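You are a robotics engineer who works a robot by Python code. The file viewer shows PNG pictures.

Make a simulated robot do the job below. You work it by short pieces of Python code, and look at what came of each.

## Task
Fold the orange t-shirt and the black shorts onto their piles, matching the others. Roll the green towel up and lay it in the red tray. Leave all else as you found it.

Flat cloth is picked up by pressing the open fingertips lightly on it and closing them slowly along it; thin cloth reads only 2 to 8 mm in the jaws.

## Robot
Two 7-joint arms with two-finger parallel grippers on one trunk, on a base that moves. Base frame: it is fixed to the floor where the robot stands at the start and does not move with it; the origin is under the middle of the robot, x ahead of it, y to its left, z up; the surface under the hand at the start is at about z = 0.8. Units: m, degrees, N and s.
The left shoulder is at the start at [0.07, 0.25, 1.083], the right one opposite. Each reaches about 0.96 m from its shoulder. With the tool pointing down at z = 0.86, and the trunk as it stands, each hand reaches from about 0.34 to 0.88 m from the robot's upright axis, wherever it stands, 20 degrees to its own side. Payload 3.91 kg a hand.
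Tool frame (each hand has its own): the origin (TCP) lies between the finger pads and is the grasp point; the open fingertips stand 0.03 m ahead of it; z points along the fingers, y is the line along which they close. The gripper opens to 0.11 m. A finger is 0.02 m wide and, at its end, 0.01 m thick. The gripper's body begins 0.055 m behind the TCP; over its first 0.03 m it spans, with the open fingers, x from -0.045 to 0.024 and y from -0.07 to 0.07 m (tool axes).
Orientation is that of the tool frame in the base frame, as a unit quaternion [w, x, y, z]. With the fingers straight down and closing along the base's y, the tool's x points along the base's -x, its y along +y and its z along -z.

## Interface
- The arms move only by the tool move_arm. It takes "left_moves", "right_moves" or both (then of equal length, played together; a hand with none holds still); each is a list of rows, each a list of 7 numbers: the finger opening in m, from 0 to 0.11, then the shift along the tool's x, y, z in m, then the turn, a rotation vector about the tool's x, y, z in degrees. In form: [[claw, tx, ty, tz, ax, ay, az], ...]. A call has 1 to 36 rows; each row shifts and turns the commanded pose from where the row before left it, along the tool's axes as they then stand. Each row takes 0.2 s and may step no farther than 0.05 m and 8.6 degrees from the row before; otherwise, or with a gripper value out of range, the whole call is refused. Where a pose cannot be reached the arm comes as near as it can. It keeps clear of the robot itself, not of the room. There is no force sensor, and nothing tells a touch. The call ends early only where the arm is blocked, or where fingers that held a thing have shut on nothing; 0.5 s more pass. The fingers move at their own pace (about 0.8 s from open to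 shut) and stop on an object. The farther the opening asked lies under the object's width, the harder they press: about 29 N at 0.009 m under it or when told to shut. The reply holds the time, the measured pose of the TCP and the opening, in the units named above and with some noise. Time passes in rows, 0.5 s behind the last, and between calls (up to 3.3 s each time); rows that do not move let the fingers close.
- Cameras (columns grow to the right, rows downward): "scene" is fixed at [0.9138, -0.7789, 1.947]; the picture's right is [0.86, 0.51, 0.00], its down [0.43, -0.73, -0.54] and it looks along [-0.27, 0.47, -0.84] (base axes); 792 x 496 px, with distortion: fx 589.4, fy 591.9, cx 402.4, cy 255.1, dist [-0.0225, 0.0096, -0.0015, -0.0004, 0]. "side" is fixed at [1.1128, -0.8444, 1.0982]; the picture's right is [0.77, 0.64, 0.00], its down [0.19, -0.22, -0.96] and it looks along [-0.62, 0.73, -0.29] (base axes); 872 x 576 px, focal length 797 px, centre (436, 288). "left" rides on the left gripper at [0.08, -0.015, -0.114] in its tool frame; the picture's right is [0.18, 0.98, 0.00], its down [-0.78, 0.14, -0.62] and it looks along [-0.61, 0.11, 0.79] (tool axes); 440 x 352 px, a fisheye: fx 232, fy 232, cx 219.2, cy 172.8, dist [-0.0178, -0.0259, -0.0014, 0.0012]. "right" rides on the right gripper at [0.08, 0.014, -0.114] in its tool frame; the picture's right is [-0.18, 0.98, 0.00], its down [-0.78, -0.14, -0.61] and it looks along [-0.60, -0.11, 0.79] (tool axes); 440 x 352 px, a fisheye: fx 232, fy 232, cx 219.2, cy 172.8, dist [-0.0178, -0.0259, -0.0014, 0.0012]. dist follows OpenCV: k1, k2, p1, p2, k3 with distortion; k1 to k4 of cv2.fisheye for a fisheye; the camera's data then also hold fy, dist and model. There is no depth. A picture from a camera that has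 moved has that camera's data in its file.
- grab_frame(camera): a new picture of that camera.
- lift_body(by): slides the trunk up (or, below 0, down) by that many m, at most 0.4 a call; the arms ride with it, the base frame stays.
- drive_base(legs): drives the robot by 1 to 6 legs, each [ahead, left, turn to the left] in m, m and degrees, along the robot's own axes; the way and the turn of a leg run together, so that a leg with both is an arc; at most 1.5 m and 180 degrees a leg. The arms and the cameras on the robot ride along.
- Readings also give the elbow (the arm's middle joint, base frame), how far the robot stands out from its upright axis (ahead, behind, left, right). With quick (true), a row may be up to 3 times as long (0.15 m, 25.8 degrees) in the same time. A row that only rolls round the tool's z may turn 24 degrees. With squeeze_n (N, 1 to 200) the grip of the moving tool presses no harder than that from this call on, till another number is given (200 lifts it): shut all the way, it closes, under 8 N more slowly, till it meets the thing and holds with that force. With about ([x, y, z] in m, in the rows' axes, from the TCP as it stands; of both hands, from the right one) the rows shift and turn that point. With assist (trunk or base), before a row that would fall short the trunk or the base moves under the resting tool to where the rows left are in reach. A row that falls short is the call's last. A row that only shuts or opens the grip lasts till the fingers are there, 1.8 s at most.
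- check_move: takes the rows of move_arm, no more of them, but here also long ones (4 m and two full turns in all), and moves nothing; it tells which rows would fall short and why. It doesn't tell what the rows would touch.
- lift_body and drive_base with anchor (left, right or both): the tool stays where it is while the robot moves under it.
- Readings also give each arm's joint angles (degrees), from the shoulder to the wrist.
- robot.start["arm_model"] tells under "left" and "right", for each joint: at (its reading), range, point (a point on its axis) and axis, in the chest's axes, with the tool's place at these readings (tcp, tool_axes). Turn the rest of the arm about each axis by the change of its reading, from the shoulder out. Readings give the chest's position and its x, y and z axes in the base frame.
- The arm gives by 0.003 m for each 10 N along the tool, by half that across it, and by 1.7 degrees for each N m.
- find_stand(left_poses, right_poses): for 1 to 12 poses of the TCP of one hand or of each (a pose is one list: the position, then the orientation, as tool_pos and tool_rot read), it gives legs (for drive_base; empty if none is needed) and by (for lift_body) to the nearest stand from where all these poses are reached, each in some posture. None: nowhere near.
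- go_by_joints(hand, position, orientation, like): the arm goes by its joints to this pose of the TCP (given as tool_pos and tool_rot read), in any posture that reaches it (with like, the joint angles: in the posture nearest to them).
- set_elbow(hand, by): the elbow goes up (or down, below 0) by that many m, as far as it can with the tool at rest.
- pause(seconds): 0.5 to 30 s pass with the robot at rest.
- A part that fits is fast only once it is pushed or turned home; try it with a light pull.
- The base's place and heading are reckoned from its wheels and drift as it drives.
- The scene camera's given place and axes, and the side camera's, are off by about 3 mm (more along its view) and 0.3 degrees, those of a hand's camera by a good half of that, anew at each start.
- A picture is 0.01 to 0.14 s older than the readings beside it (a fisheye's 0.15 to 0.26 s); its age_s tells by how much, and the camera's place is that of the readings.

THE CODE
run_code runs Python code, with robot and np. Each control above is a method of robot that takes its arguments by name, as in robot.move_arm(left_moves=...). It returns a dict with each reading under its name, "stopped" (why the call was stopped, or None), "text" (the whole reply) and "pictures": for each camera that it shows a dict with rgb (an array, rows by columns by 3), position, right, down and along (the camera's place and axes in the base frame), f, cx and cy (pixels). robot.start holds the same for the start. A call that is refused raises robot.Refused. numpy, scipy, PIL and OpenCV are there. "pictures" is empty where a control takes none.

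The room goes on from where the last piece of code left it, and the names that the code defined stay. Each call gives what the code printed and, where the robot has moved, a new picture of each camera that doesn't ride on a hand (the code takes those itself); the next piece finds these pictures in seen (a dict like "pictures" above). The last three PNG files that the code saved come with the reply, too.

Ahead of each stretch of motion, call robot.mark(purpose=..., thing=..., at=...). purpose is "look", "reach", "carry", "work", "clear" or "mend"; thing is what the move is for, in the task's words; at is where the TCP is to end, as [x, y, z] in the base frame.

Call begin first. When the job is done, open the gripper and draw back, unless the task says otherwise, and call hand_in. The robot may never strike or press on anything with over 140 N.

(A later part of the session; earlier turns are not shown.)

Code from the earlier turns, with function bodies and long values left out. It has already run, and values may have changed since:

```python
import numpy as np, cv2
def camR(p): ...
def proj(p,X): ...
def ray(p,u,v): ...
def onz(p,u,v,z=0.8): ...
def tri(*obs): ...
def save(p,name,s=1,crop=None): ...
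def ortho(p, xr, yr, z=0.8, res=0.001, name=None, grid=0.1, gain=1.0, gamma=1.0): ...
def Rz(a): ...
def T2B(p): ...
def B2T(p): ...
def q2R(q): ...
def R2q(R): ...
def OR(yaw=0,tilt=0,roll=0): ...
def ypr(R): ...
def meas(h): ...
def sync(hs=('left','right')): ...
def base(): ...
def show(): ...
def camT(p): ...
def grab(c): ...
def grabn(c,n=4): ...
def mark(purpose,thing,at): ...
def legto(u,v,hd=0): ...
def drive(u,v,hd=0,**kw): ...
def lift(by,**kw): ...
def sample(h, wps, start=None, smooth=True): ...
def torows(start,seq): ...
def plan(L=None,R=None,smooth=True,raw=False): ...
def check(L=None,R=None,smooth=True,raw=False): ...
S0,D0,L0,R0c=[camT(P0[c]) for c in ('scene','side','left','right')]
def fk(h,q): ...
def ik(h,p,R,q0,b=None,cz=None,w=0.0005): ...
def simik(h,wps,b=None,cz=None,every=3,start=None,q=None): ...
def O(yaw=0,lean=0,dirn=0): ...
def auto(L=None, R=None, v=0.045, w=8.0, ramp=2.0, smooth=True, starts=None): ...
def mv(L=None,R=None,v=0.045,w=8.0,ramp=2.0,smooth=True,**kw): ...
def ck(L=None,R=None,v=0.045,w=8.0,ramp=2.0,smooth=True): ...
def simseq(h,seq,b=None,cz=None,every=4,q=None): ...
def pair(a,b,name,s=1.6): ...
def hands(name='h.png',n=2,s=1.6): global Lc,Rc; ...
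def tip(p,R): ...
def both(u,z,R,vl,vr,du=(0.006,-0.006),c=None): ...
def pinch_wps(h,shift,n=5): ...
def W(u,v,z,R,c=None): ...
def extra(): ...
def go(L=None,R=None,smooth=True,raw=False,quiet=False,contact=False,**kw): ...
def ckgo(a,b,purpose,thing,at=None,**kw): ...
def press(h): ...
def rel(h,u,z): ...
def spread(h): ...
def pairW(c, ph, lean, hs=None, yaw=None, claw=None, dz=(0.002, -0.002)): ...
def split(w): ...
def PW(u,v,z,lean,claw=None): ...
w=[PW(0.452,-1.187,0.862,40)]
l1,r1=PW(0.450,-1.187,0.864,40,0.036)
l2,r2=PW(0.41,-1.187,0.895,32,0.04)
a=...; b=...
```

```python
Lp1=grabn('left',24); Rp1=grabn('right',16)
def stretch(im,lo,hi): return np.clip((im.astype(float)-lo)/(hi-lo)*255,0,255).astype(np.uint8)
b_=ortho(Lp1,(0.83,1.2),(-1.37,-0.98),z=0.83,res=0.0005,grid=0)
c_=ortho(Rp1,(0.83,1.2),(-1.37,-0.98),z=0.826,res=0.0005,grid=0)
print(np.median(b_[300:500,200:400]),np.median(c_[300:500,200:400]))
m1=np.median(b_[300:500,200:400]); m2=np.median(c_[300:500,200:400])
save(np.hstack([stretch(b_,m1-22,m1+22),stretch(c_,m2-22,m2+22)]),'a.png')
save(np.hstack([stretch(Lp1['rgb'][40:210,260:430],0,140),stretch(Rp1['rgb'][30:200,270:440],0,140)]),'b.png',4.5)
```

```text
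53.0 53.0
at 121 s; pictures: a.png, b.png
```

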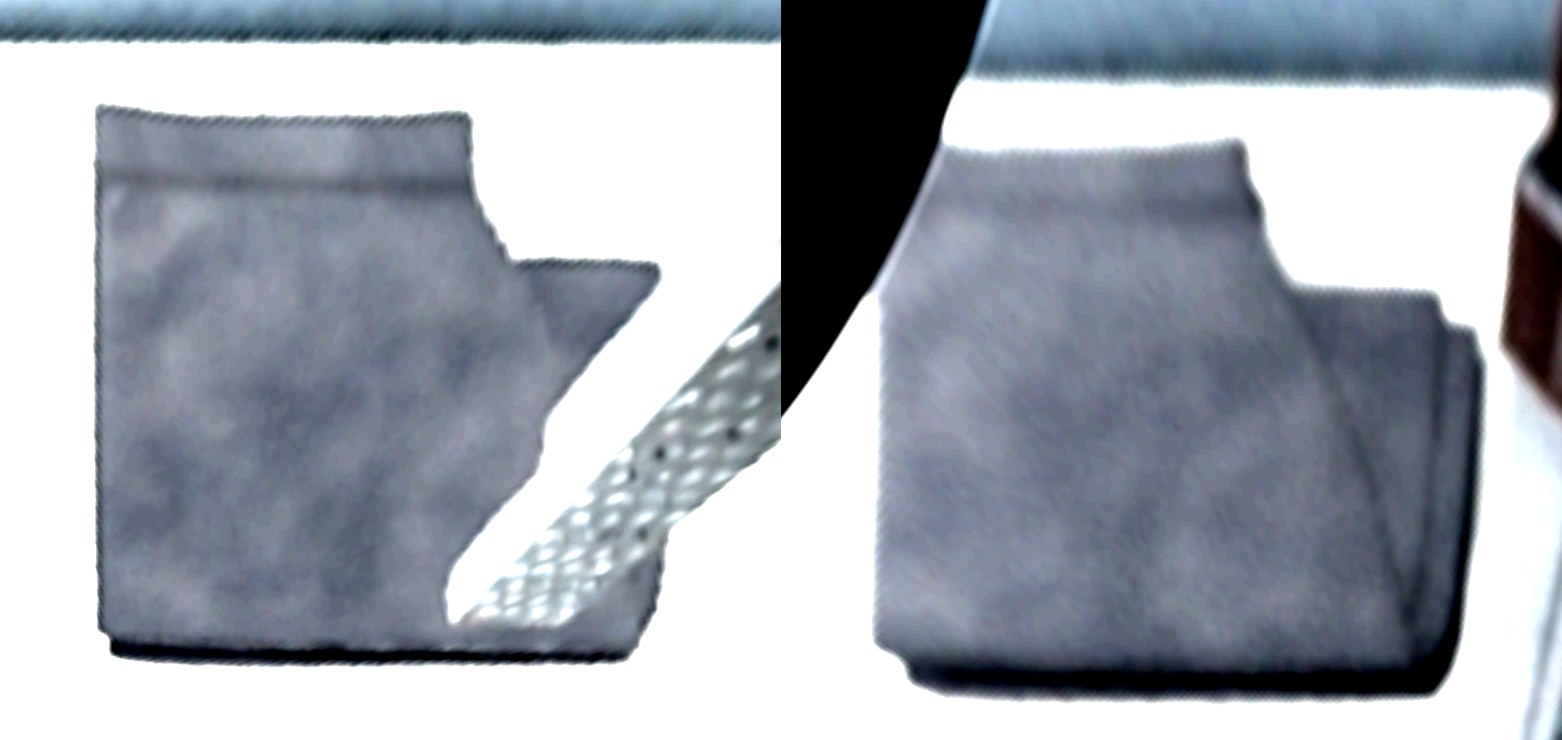

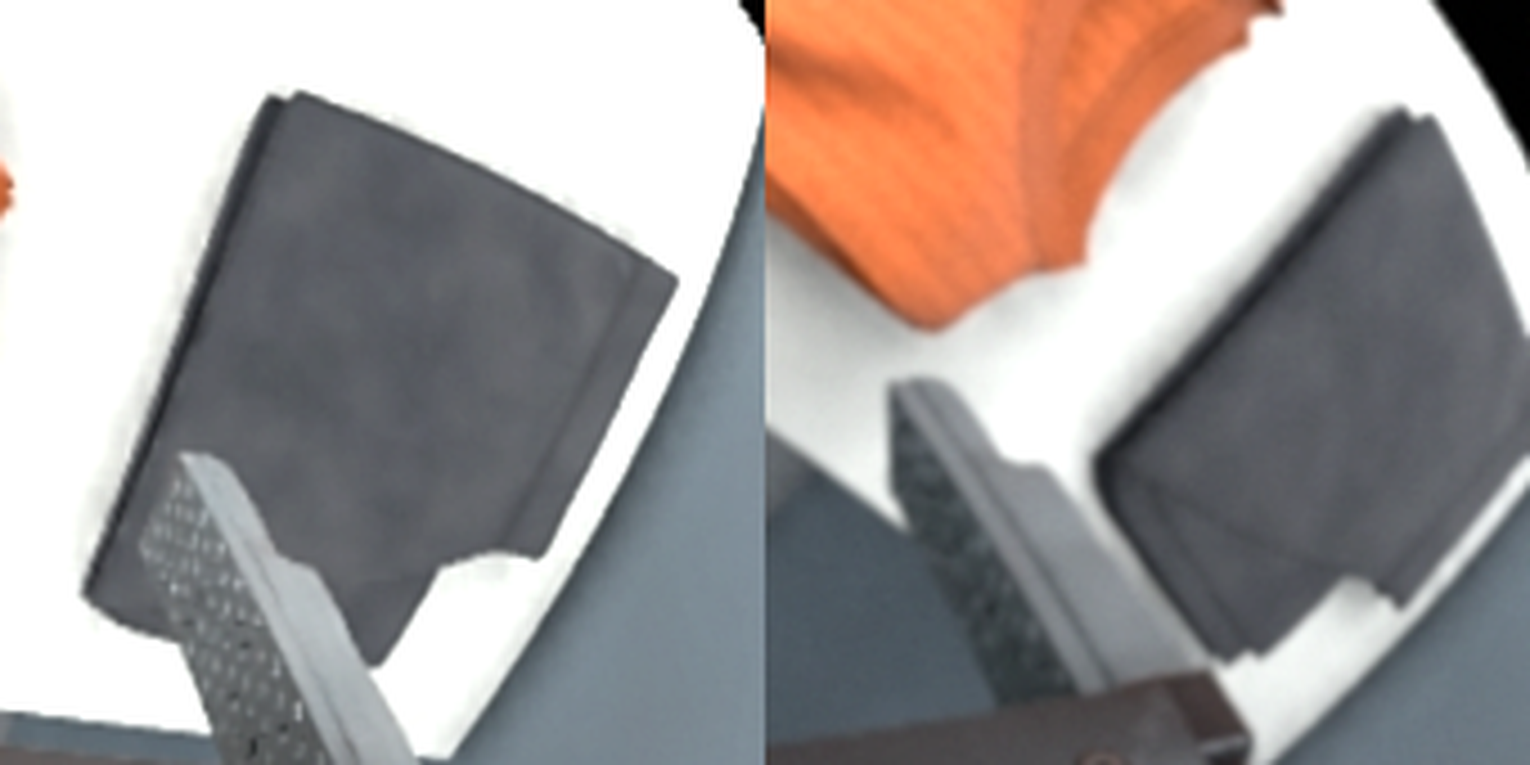

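```python
print(tri((Lp1,381.1,164),(Rp1,410.7,165.1)))
Sc=grabn('scene',16); Dc=grabn('side',16)
save(stretch(Sc['rgb'][125:245,420:545],20,120),'a.png',8)
save(stretch(Dc['rgb'][170:315,505:715],10,130),'b.png',6)
save(stretch(L0['rgb'][60:210,145:315],30,120),'c.png',6)
```

```text
(array([ 1.14615371, -1.2130903 ,  0.82479584]), array([0.0072, 0.0072]))
at 121 s; pictures: a.png, b.png, c.png
```

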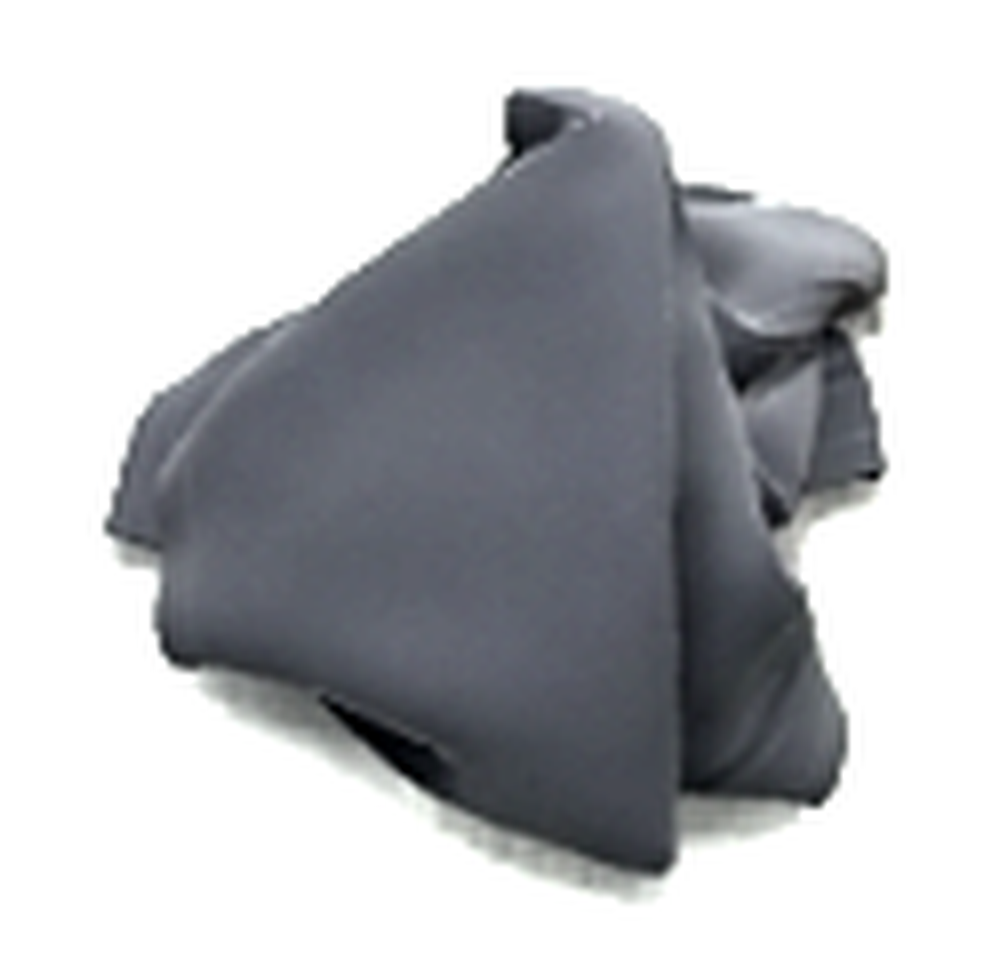

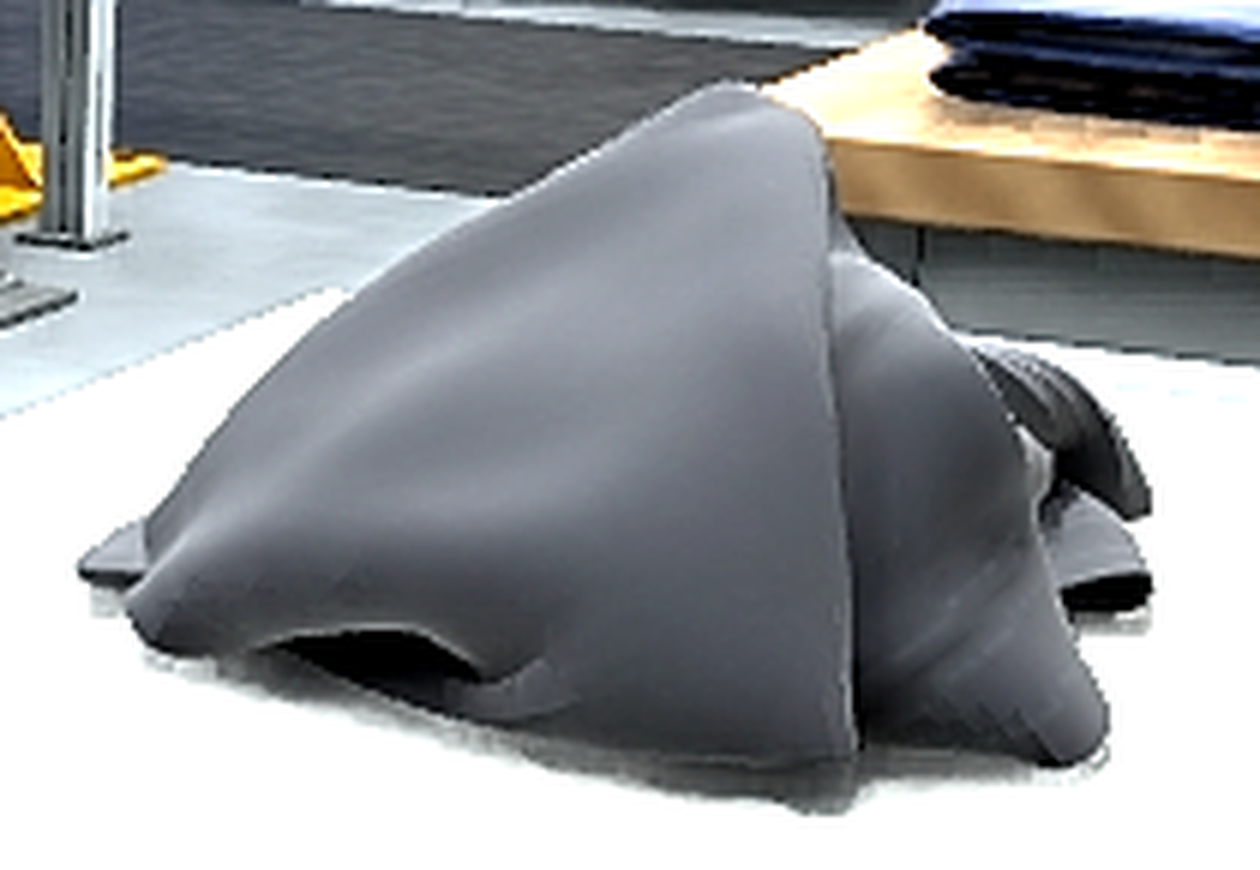

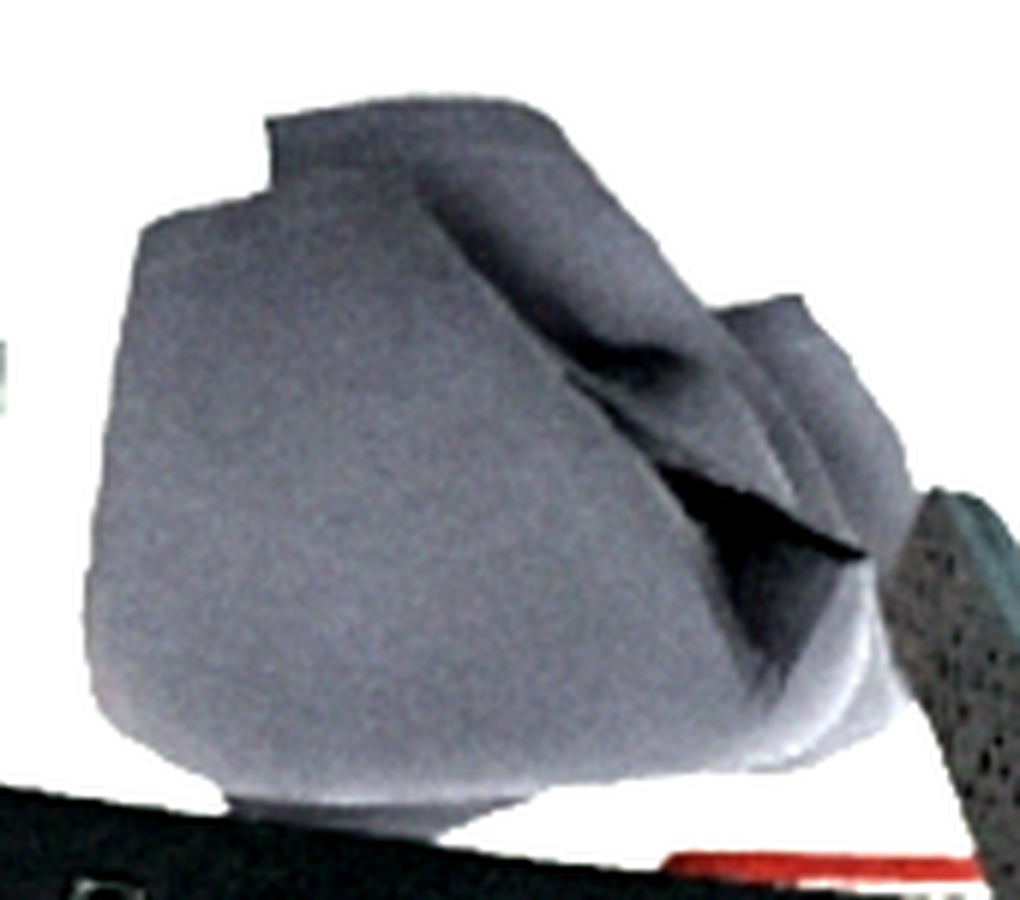

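```python
mark('reach','black shorts',[0.8,0.08,1.12])
drive(0.06,0.0,0); print(extra())
hands(n=12)
La,Ra=Lc,Rc
def sheet(p,name,lo=20,hi=130,s=3,crop=None):
    im=stretch(p['rgb'],lo,hi); save(im,name,s,crop)
sheet(Lc,'a.png',crop=(0,0,440,230)); sheet(Rc,'b.png',crop=(0,0,440,230))
```

```text
left [0.759  0.0698 1.1201] [-90.1   0.2  -0. ] open 0.1091 | d [0. 0. 0.] | q [94.9, 18.7, -85.8, 69.9, 92.3, -96.7, -38.1] elb [0.51 0.35 1.27]
right [ 0.6373 -0.2005  1.1004] [-44.9  -0.    0.1] open 0.1095 | d [0. 0. 0.] | q [98.5, 41.6, -92.4, 102.1, -83.2, 91.6, -75.0] elb [ 0.43 -0.51  1.28]
t 126.6 base [ 0.052 -0.008 -0.7  ] chest z 1.2331 stopped None
[]
at 127 s; pictures: scene, side, h.png, a.png, b.png
```

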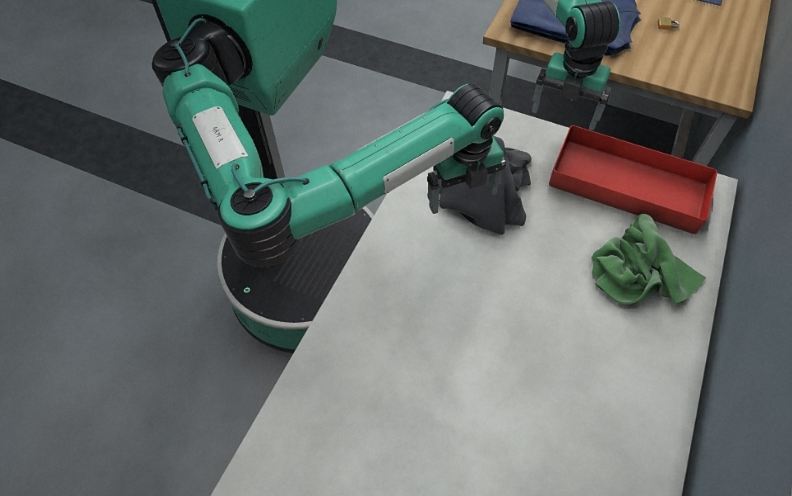

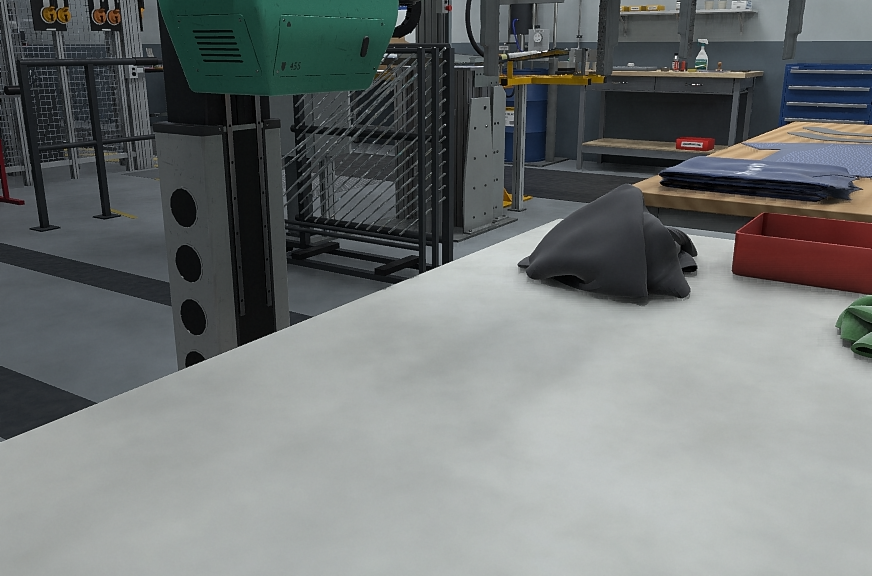

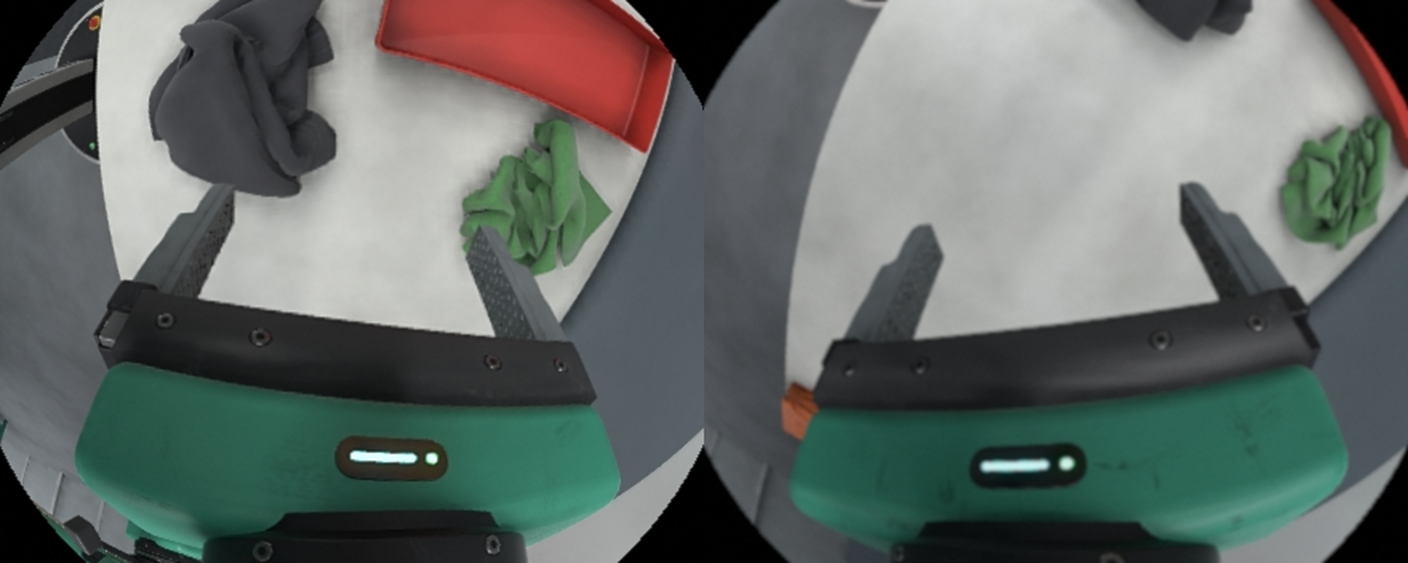

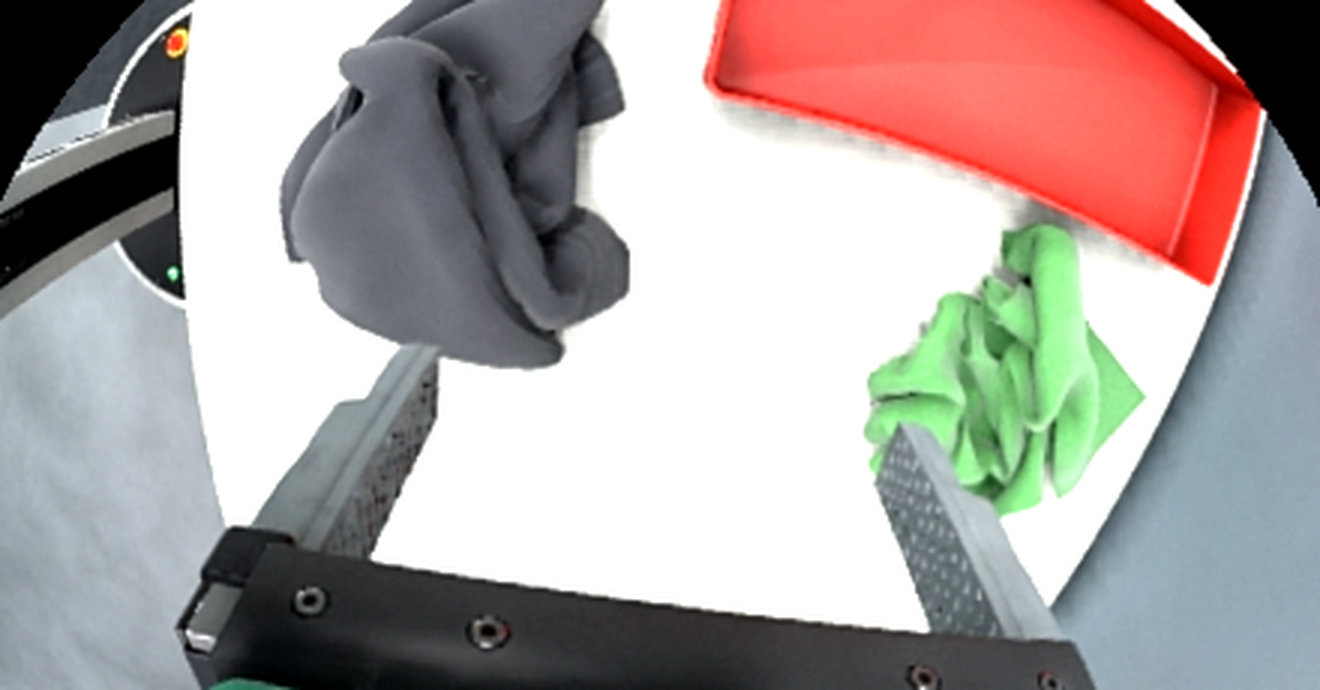

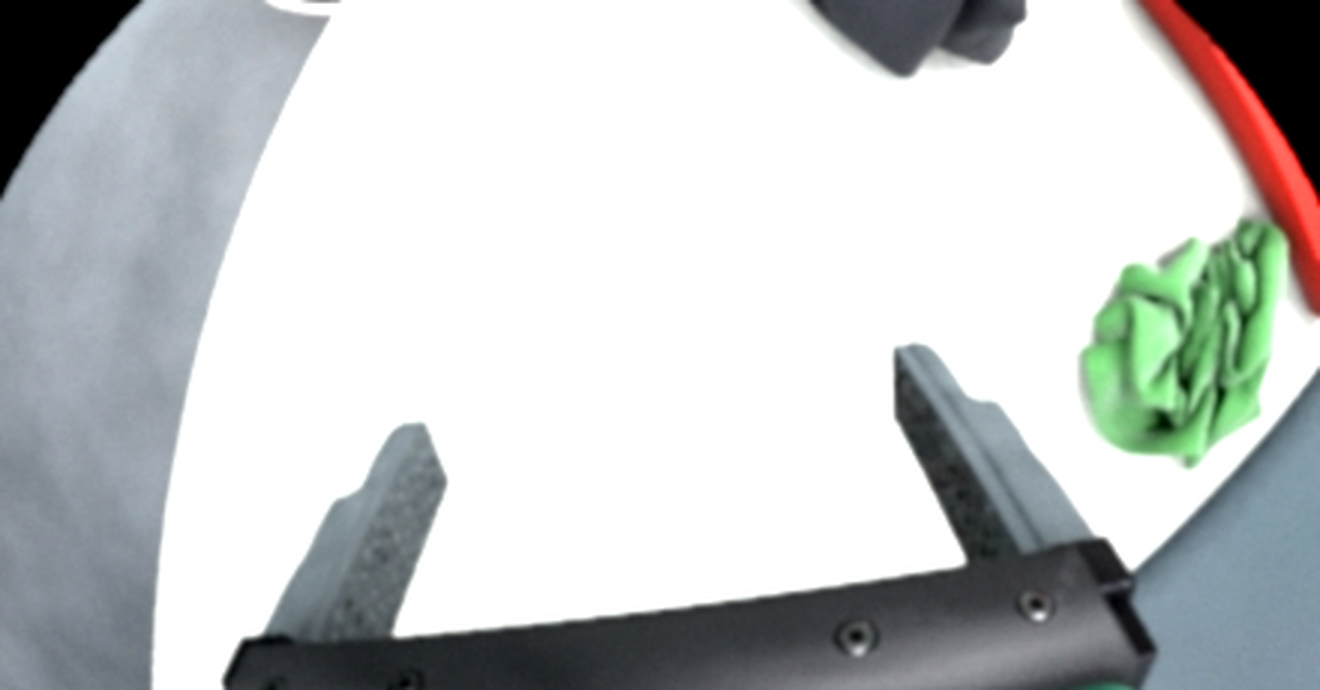

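```python
La=grabn('left',30)
a_=ortho(La,(0.38,0.85),(-0.12,0.26),z=0.81,res=0.0005,grid=0.05)
b_=ortho(S0,(0.38,0.85),(-0.12,0.26),z=0.81,res=0.0005,grid=0.05)
save(np.hstack([stretch(a_,20,170),stretch(b_,20,170)]),'a.png')
save(stretch(La['rgb'][0:130,85:220],30,115),'b.png',8)
```

```text
at 127 s; pictures: a.png, b.png
```

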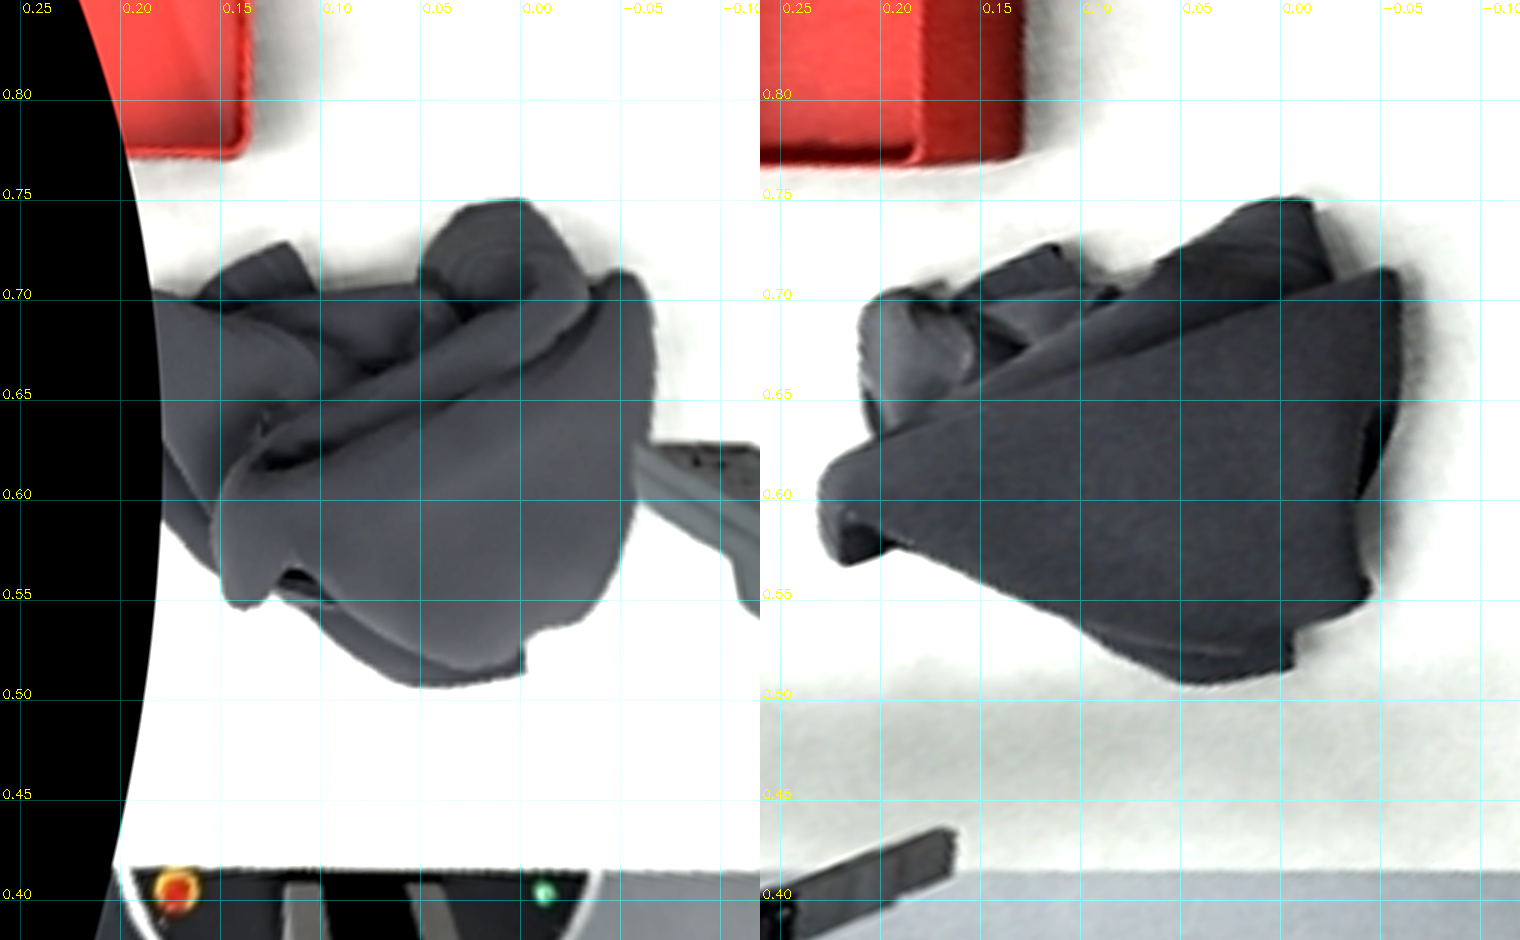

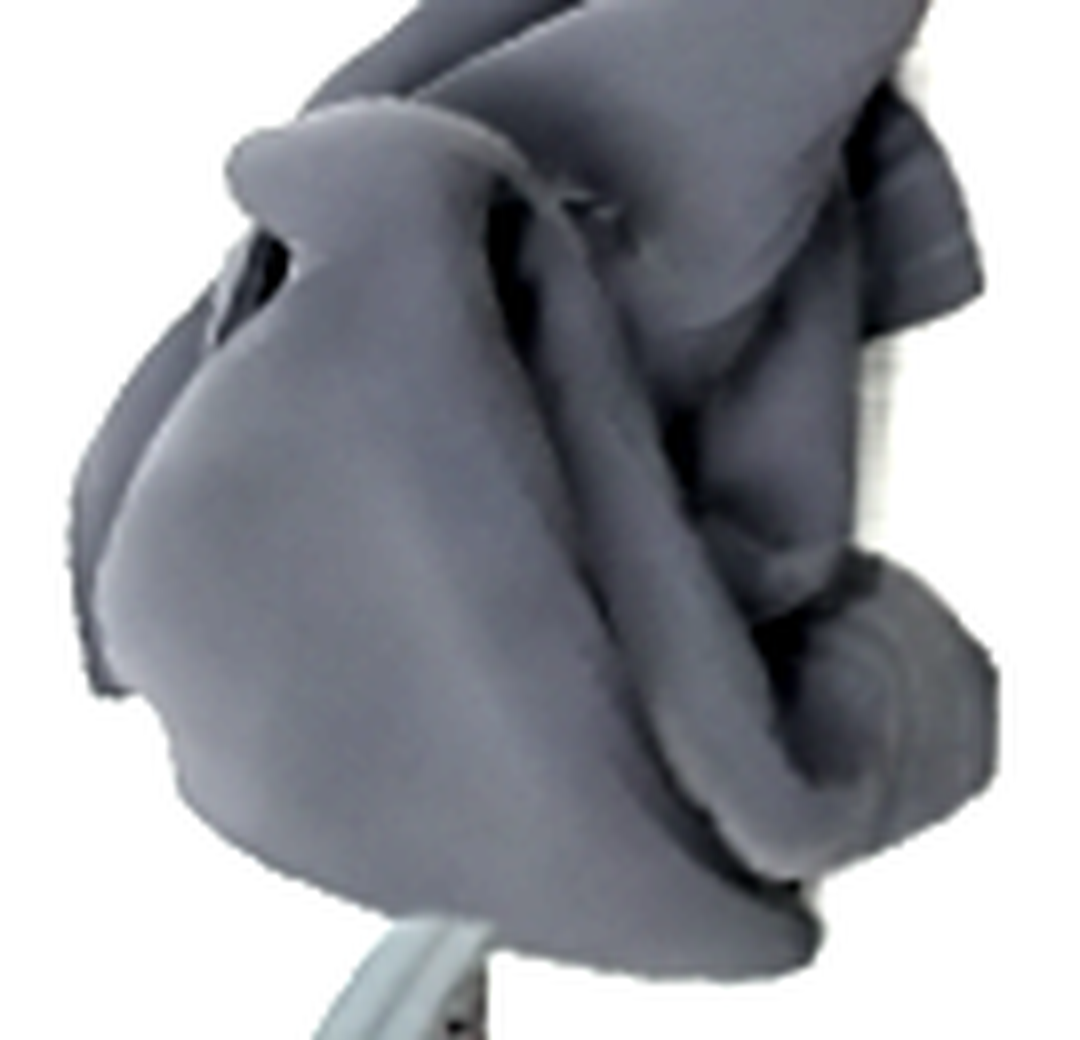

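```python
print(tri((La,209.8,95.6),(D0,684.2,297.5),(S0,521.9,225.4)))
Rm=O(-149,5,121)
print(Rm.round(2))
a,b=auto([([0.735,0.01,0.96],O(-140,4,121),0.07),([0.728,-0.002,0.905],Rm,0.055)],None)
if ckgo(a,None,'reach','black shorts',at=[0.728,-0.002,0.835]):
    Lc=grabn('left',12); sheet(Lc,'a.png',crop=(60,0,400,230),s=4)
    save(stretch(ortho(Lc,(0.64,0.82),(-0.1,0.12),z=0.82,res=0.0003,grid=0.02),20,140),'b.png')
```

```text
(array([ 0.74857551, -0.00358631,  0.7982312 ]), array([0.0041, 0.0038, 0.0024]))
[[ 0.86  0.51 -0.04]
 [ 0.52 -0.85  0.07]
 [ 0.   -0.09 -1.  ]]
left [ 0.7279 -0.0029  0.9053] [-1.491e+02 -1.000e-01 -5.200e+00] open 0.0549 | d [-0.1 -0.9  0.3] | q [80.2, 9.0, -94.6, 65.2, 83.3, -85.4, -91.4] elb [0.52 0.28 1.16]
right [ 0.6374 -0.2025  1.1003] [-44.9  -0.1   0.1] open 0.1095 | d [ 0.1 -1.9 -0.1] | q [98.7, 41.6, -92.3, 102.1, -83.0, 91.7, -75.1] elb [ 0.43 -0.51  1.28]
t 129.6 base [ 0.052 -0.008 -0.7  ] chest z 1.2311 stopped None
at 130 s; pictures: scene, side, a.png, b.png
```

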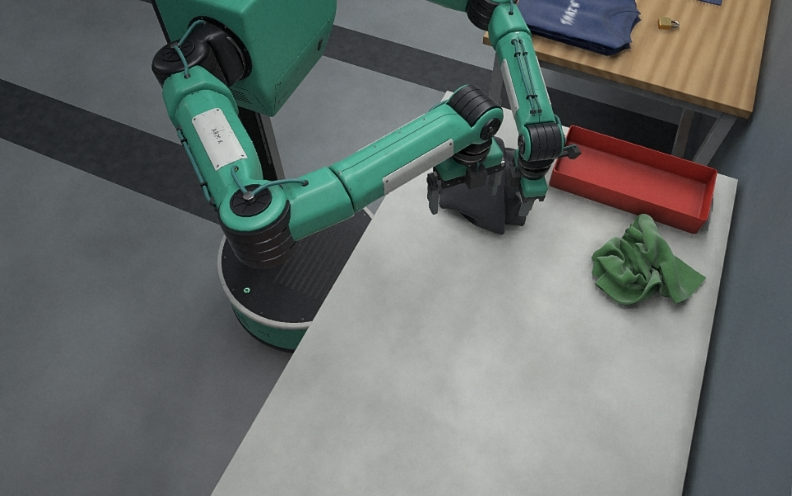

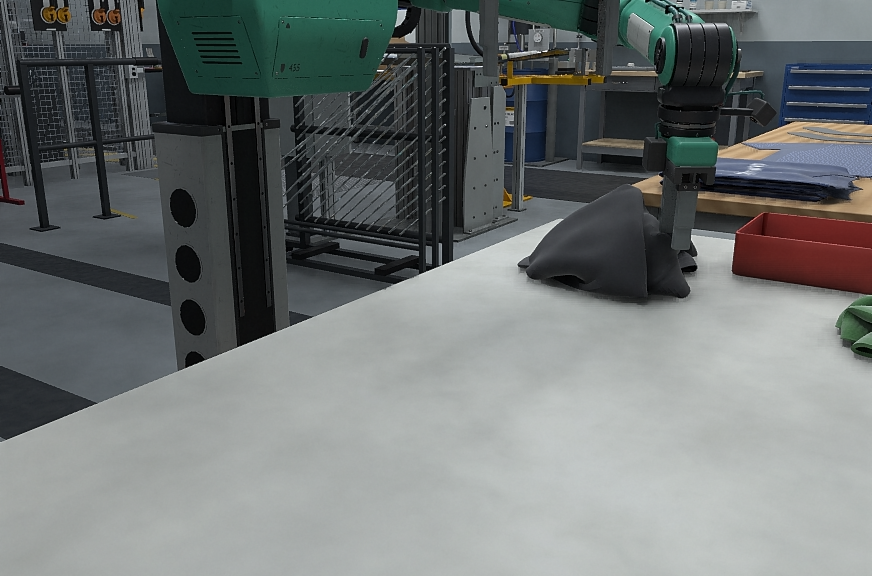

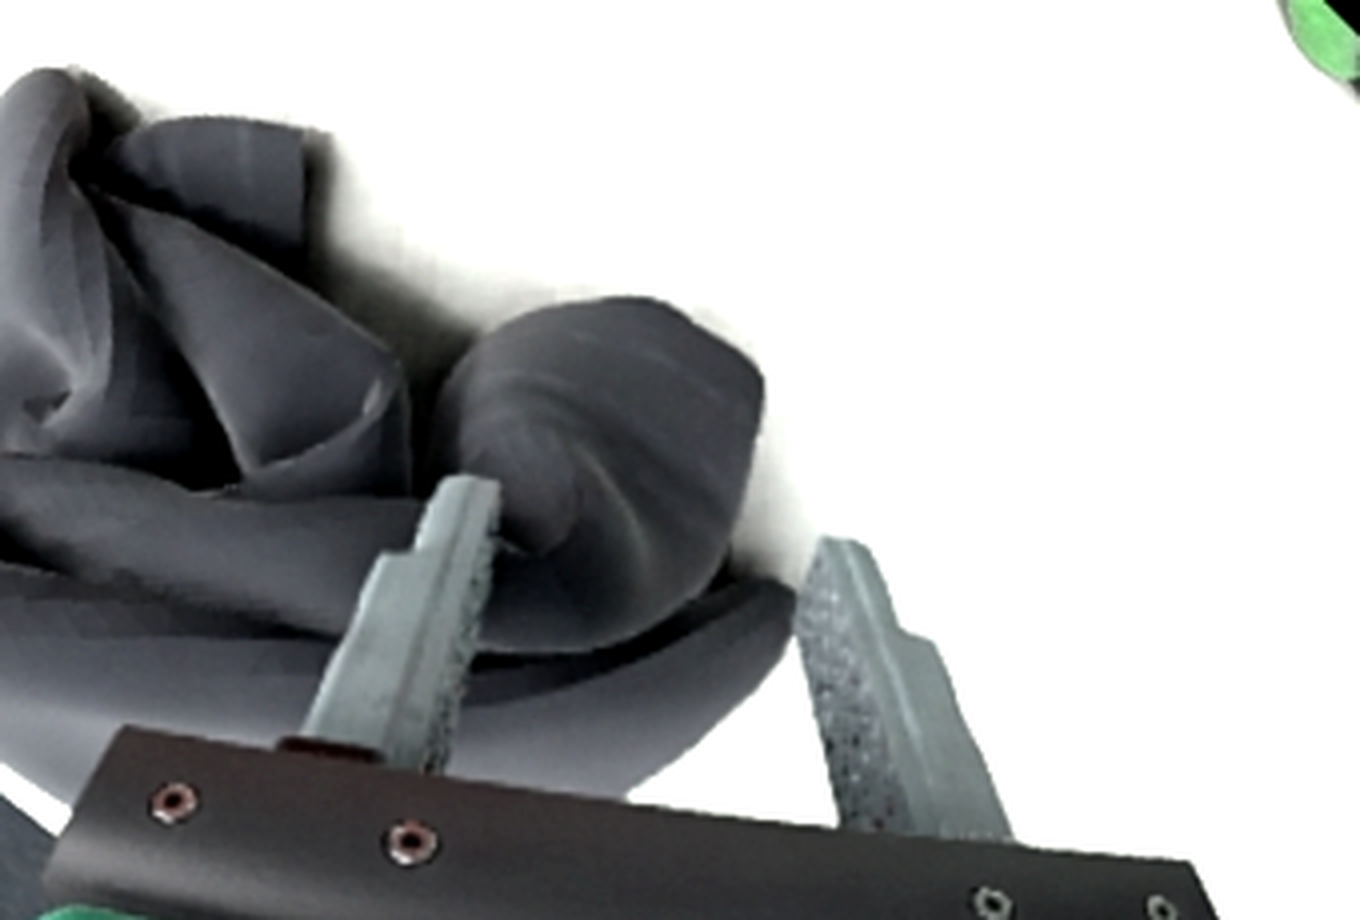

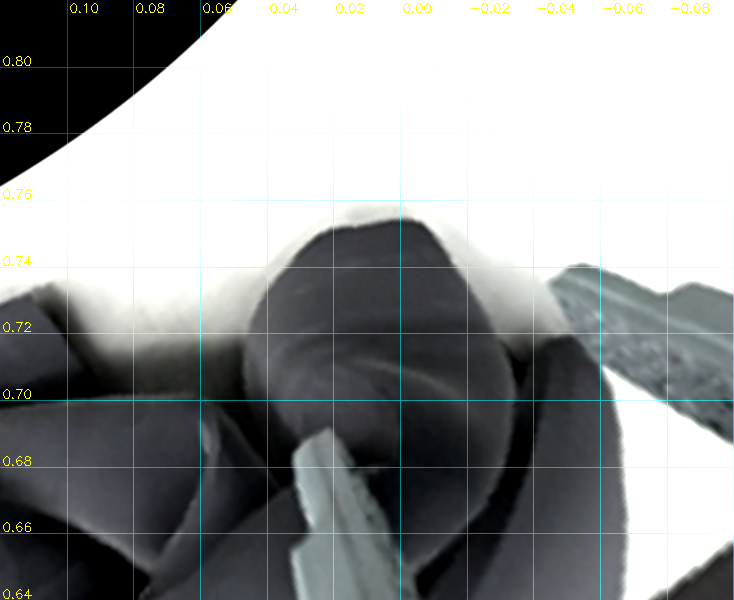

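```python
ok=go([(4,[0.731,0.002,0.85],None,0.058),(2,[0.731,0.002,0.8345])],contact=True); print(press('left'))
Lc=grabn('left',4); sheet(Lc,'a.png',crop=(60,0,400,230),s=3)
if ok and press('left')<0.008:
    mark('work','black shorts',[0.73,0.0,0.9])
    go(pinch_wps('left',[-0.004,0.007,0.001],6),contact=True,smooth=False)
    go([(4,[0.735,-0.005,0.93],O(-149))])
    Lc=grabn('left',6); sheet(Lc,'b.png',crop=(60,0,400,230),s=3)
```

```text
left [7.311e-01 8.000e-04 8.392e-01] [-149.1    0.2   -5.1] open 0.0581 | d [ 0.1 -1.2  4.7] | q [75.2, 6.9, -97.0, 58.7, 81.3, -80.0, -94.7] elb [0.51 0.27 1.13]
right [ 0.6366 -0.2029  1.1006] [-44.9  -0.2   0.2] open 0.1095 | d [-0.8 -2.3  0.2] | q [98.5, 41.6, -92.5, 102.1, -83.2, 91.5, -75.1] elb [ 0.43 -0.51  1.28]
t 131.3 base [ 0.052 -0.008 -0.7  ] chest z 1.2337 stopped None
0.0046999999999999265
left [0.728  0.0066 0.8406] [-149.1    0.2   -4.9] open 0.0126 | d [ 1.  -2.4  5.1] | q [75.3, 8.3, -96.9, 60.7, 81.0, -79.9, -94.1] elb [0.51 0.28 1.13]
right [ 0.6371 -0.2028  1.1003] [-44.9  -0.2   0.2] open 0.1095 | d [-0.3 -2.3 -0.1] | q [98.5, 41.6, -92.5, 102.0, -83.2, 91.5, -75.1] elb [ 0.43 -0.51  1.28]
t 133.9 base [ 0.052 -0.008 -0.7  ] chest z 1.2336 stopped None
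left [ 0.735  -0.006   0.9299] [-1.491e+02 -1.000e-01 -1.000e-01] open 0.0109 | d [-0.  -1.  -0.1] | q [81.5, 11.1, -93.1, 68.2, 83.5, -82.5, -90.9] elb [0.52 0.29 1.17]
right [ 0.6374 -0.2025  1.1004] [-44.9  -0.1   0.1] open 0.1095 | d [ 0.1 -1.9  0. ] | q [98.6, 41.6, -92.4, 102.1, -83.1, 91.6, -75.1] elb [ 0.43 -0.51  1.28]
t 135.3 base [ 0.052 -0.008 -0.7  ] chest z 1.2326 stopped None
at 136 s; pictures: scene, side, a.png, b.png
```

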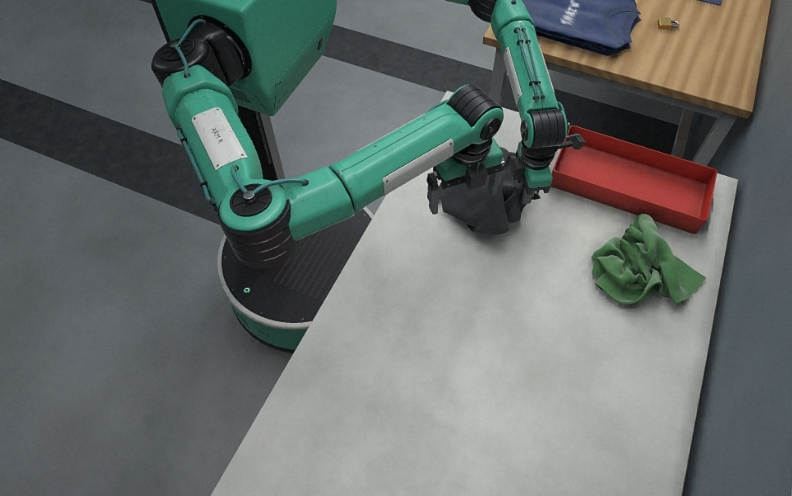

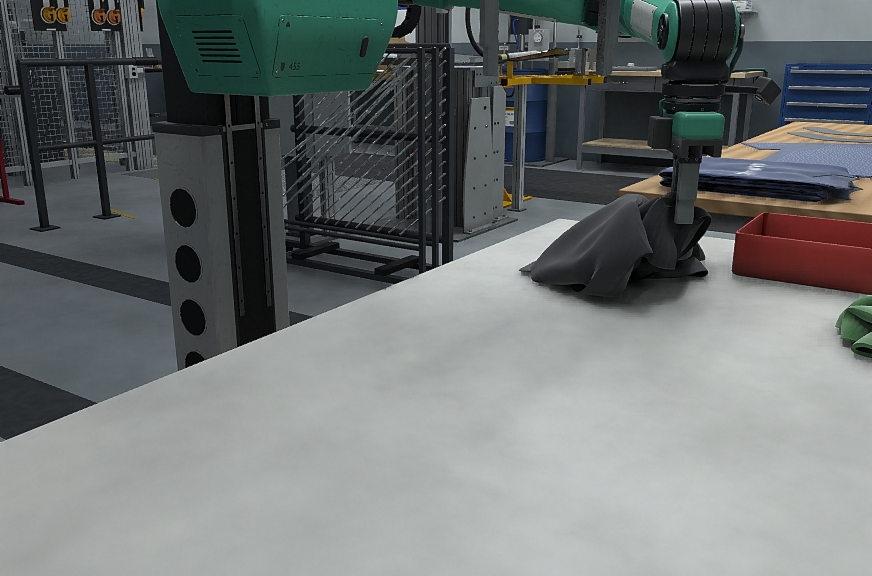

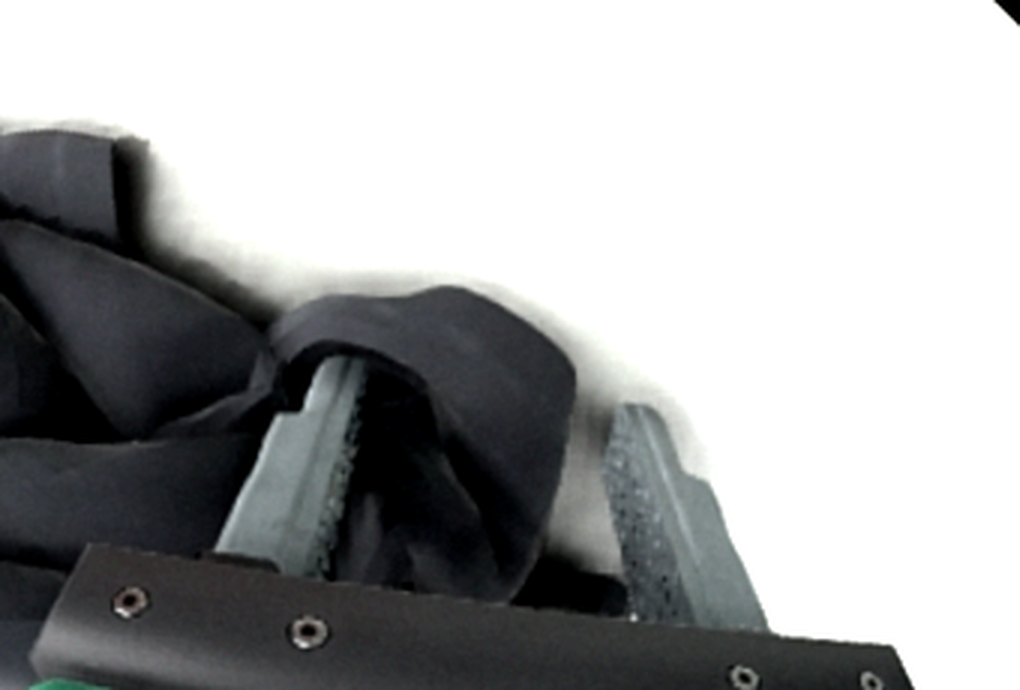

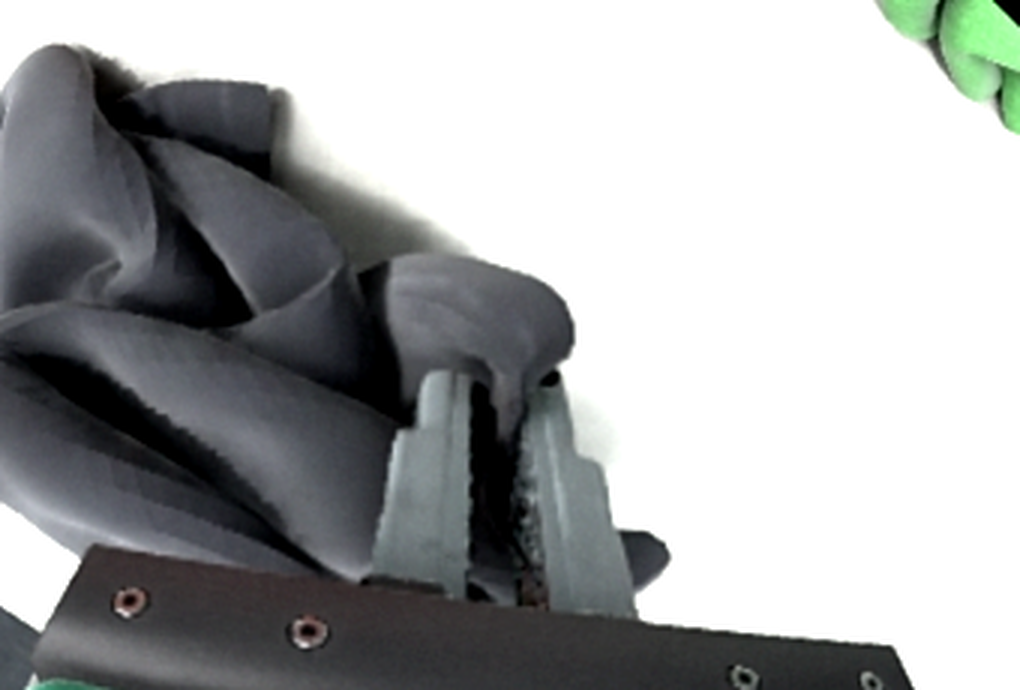

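```python
a,b=auto([([0.70,0.0,1.15],O(-125,10,0)),W(0.70,-0.03,1.47,O(-90,45,0))],[([0.58,-0.36,1.12],O(-45,0)),([0.55,-0.44,1.14],O(-45,0))],v=0.042)
simseq('left',a,every=6)
if ckgo(a,b,'work','black shorts'):
    hands(n=3)
```

```text
left 6 [ 0.7  -0.    1.15] q [ 97.  17. -86.  83.  87. -94. -58.] err 0.000 0.0 elb [0.51 0.33 1.29]
left 12 [ 0.68 -0.02  1.4 ] q [117.  15. -78.  83.  81. -97. -32.] err 0.000 0.0 elb [0.47 0.32 1.41]
left 15 [ 0.68 -0.03  1.49] q [124.  10. -77.  75.  77. -98. -27.] err 0.000 0.0 elb [0.45 0.29 1.46]
left [ 0.679  -0.0313  1.4909] [-90.2   0.1  44.7] open 0.0077 | d [ 0.2 -1.3 -0.3] | q [124.6, 10.5, -76.2, 76.2, 77.1, -99.0, -26.2] elb [0.45 0.29 1.46]
right [ 0.549  -0.4412  1.1392] [-44.9  -0.    0.1] open 0.1095 | d [-1.  -1.2 -0.8] | q [102.1, 74.7, -88.8, 111.2, -82.4, 100.6, -98.3] elb [ 0.24 -0.64  1.26]
t 139.6 base [ 0.052 -0.008 -0.7  ] chest z 1.2331 stopped None
at 141 s; pictures: scene, side, h.png
```

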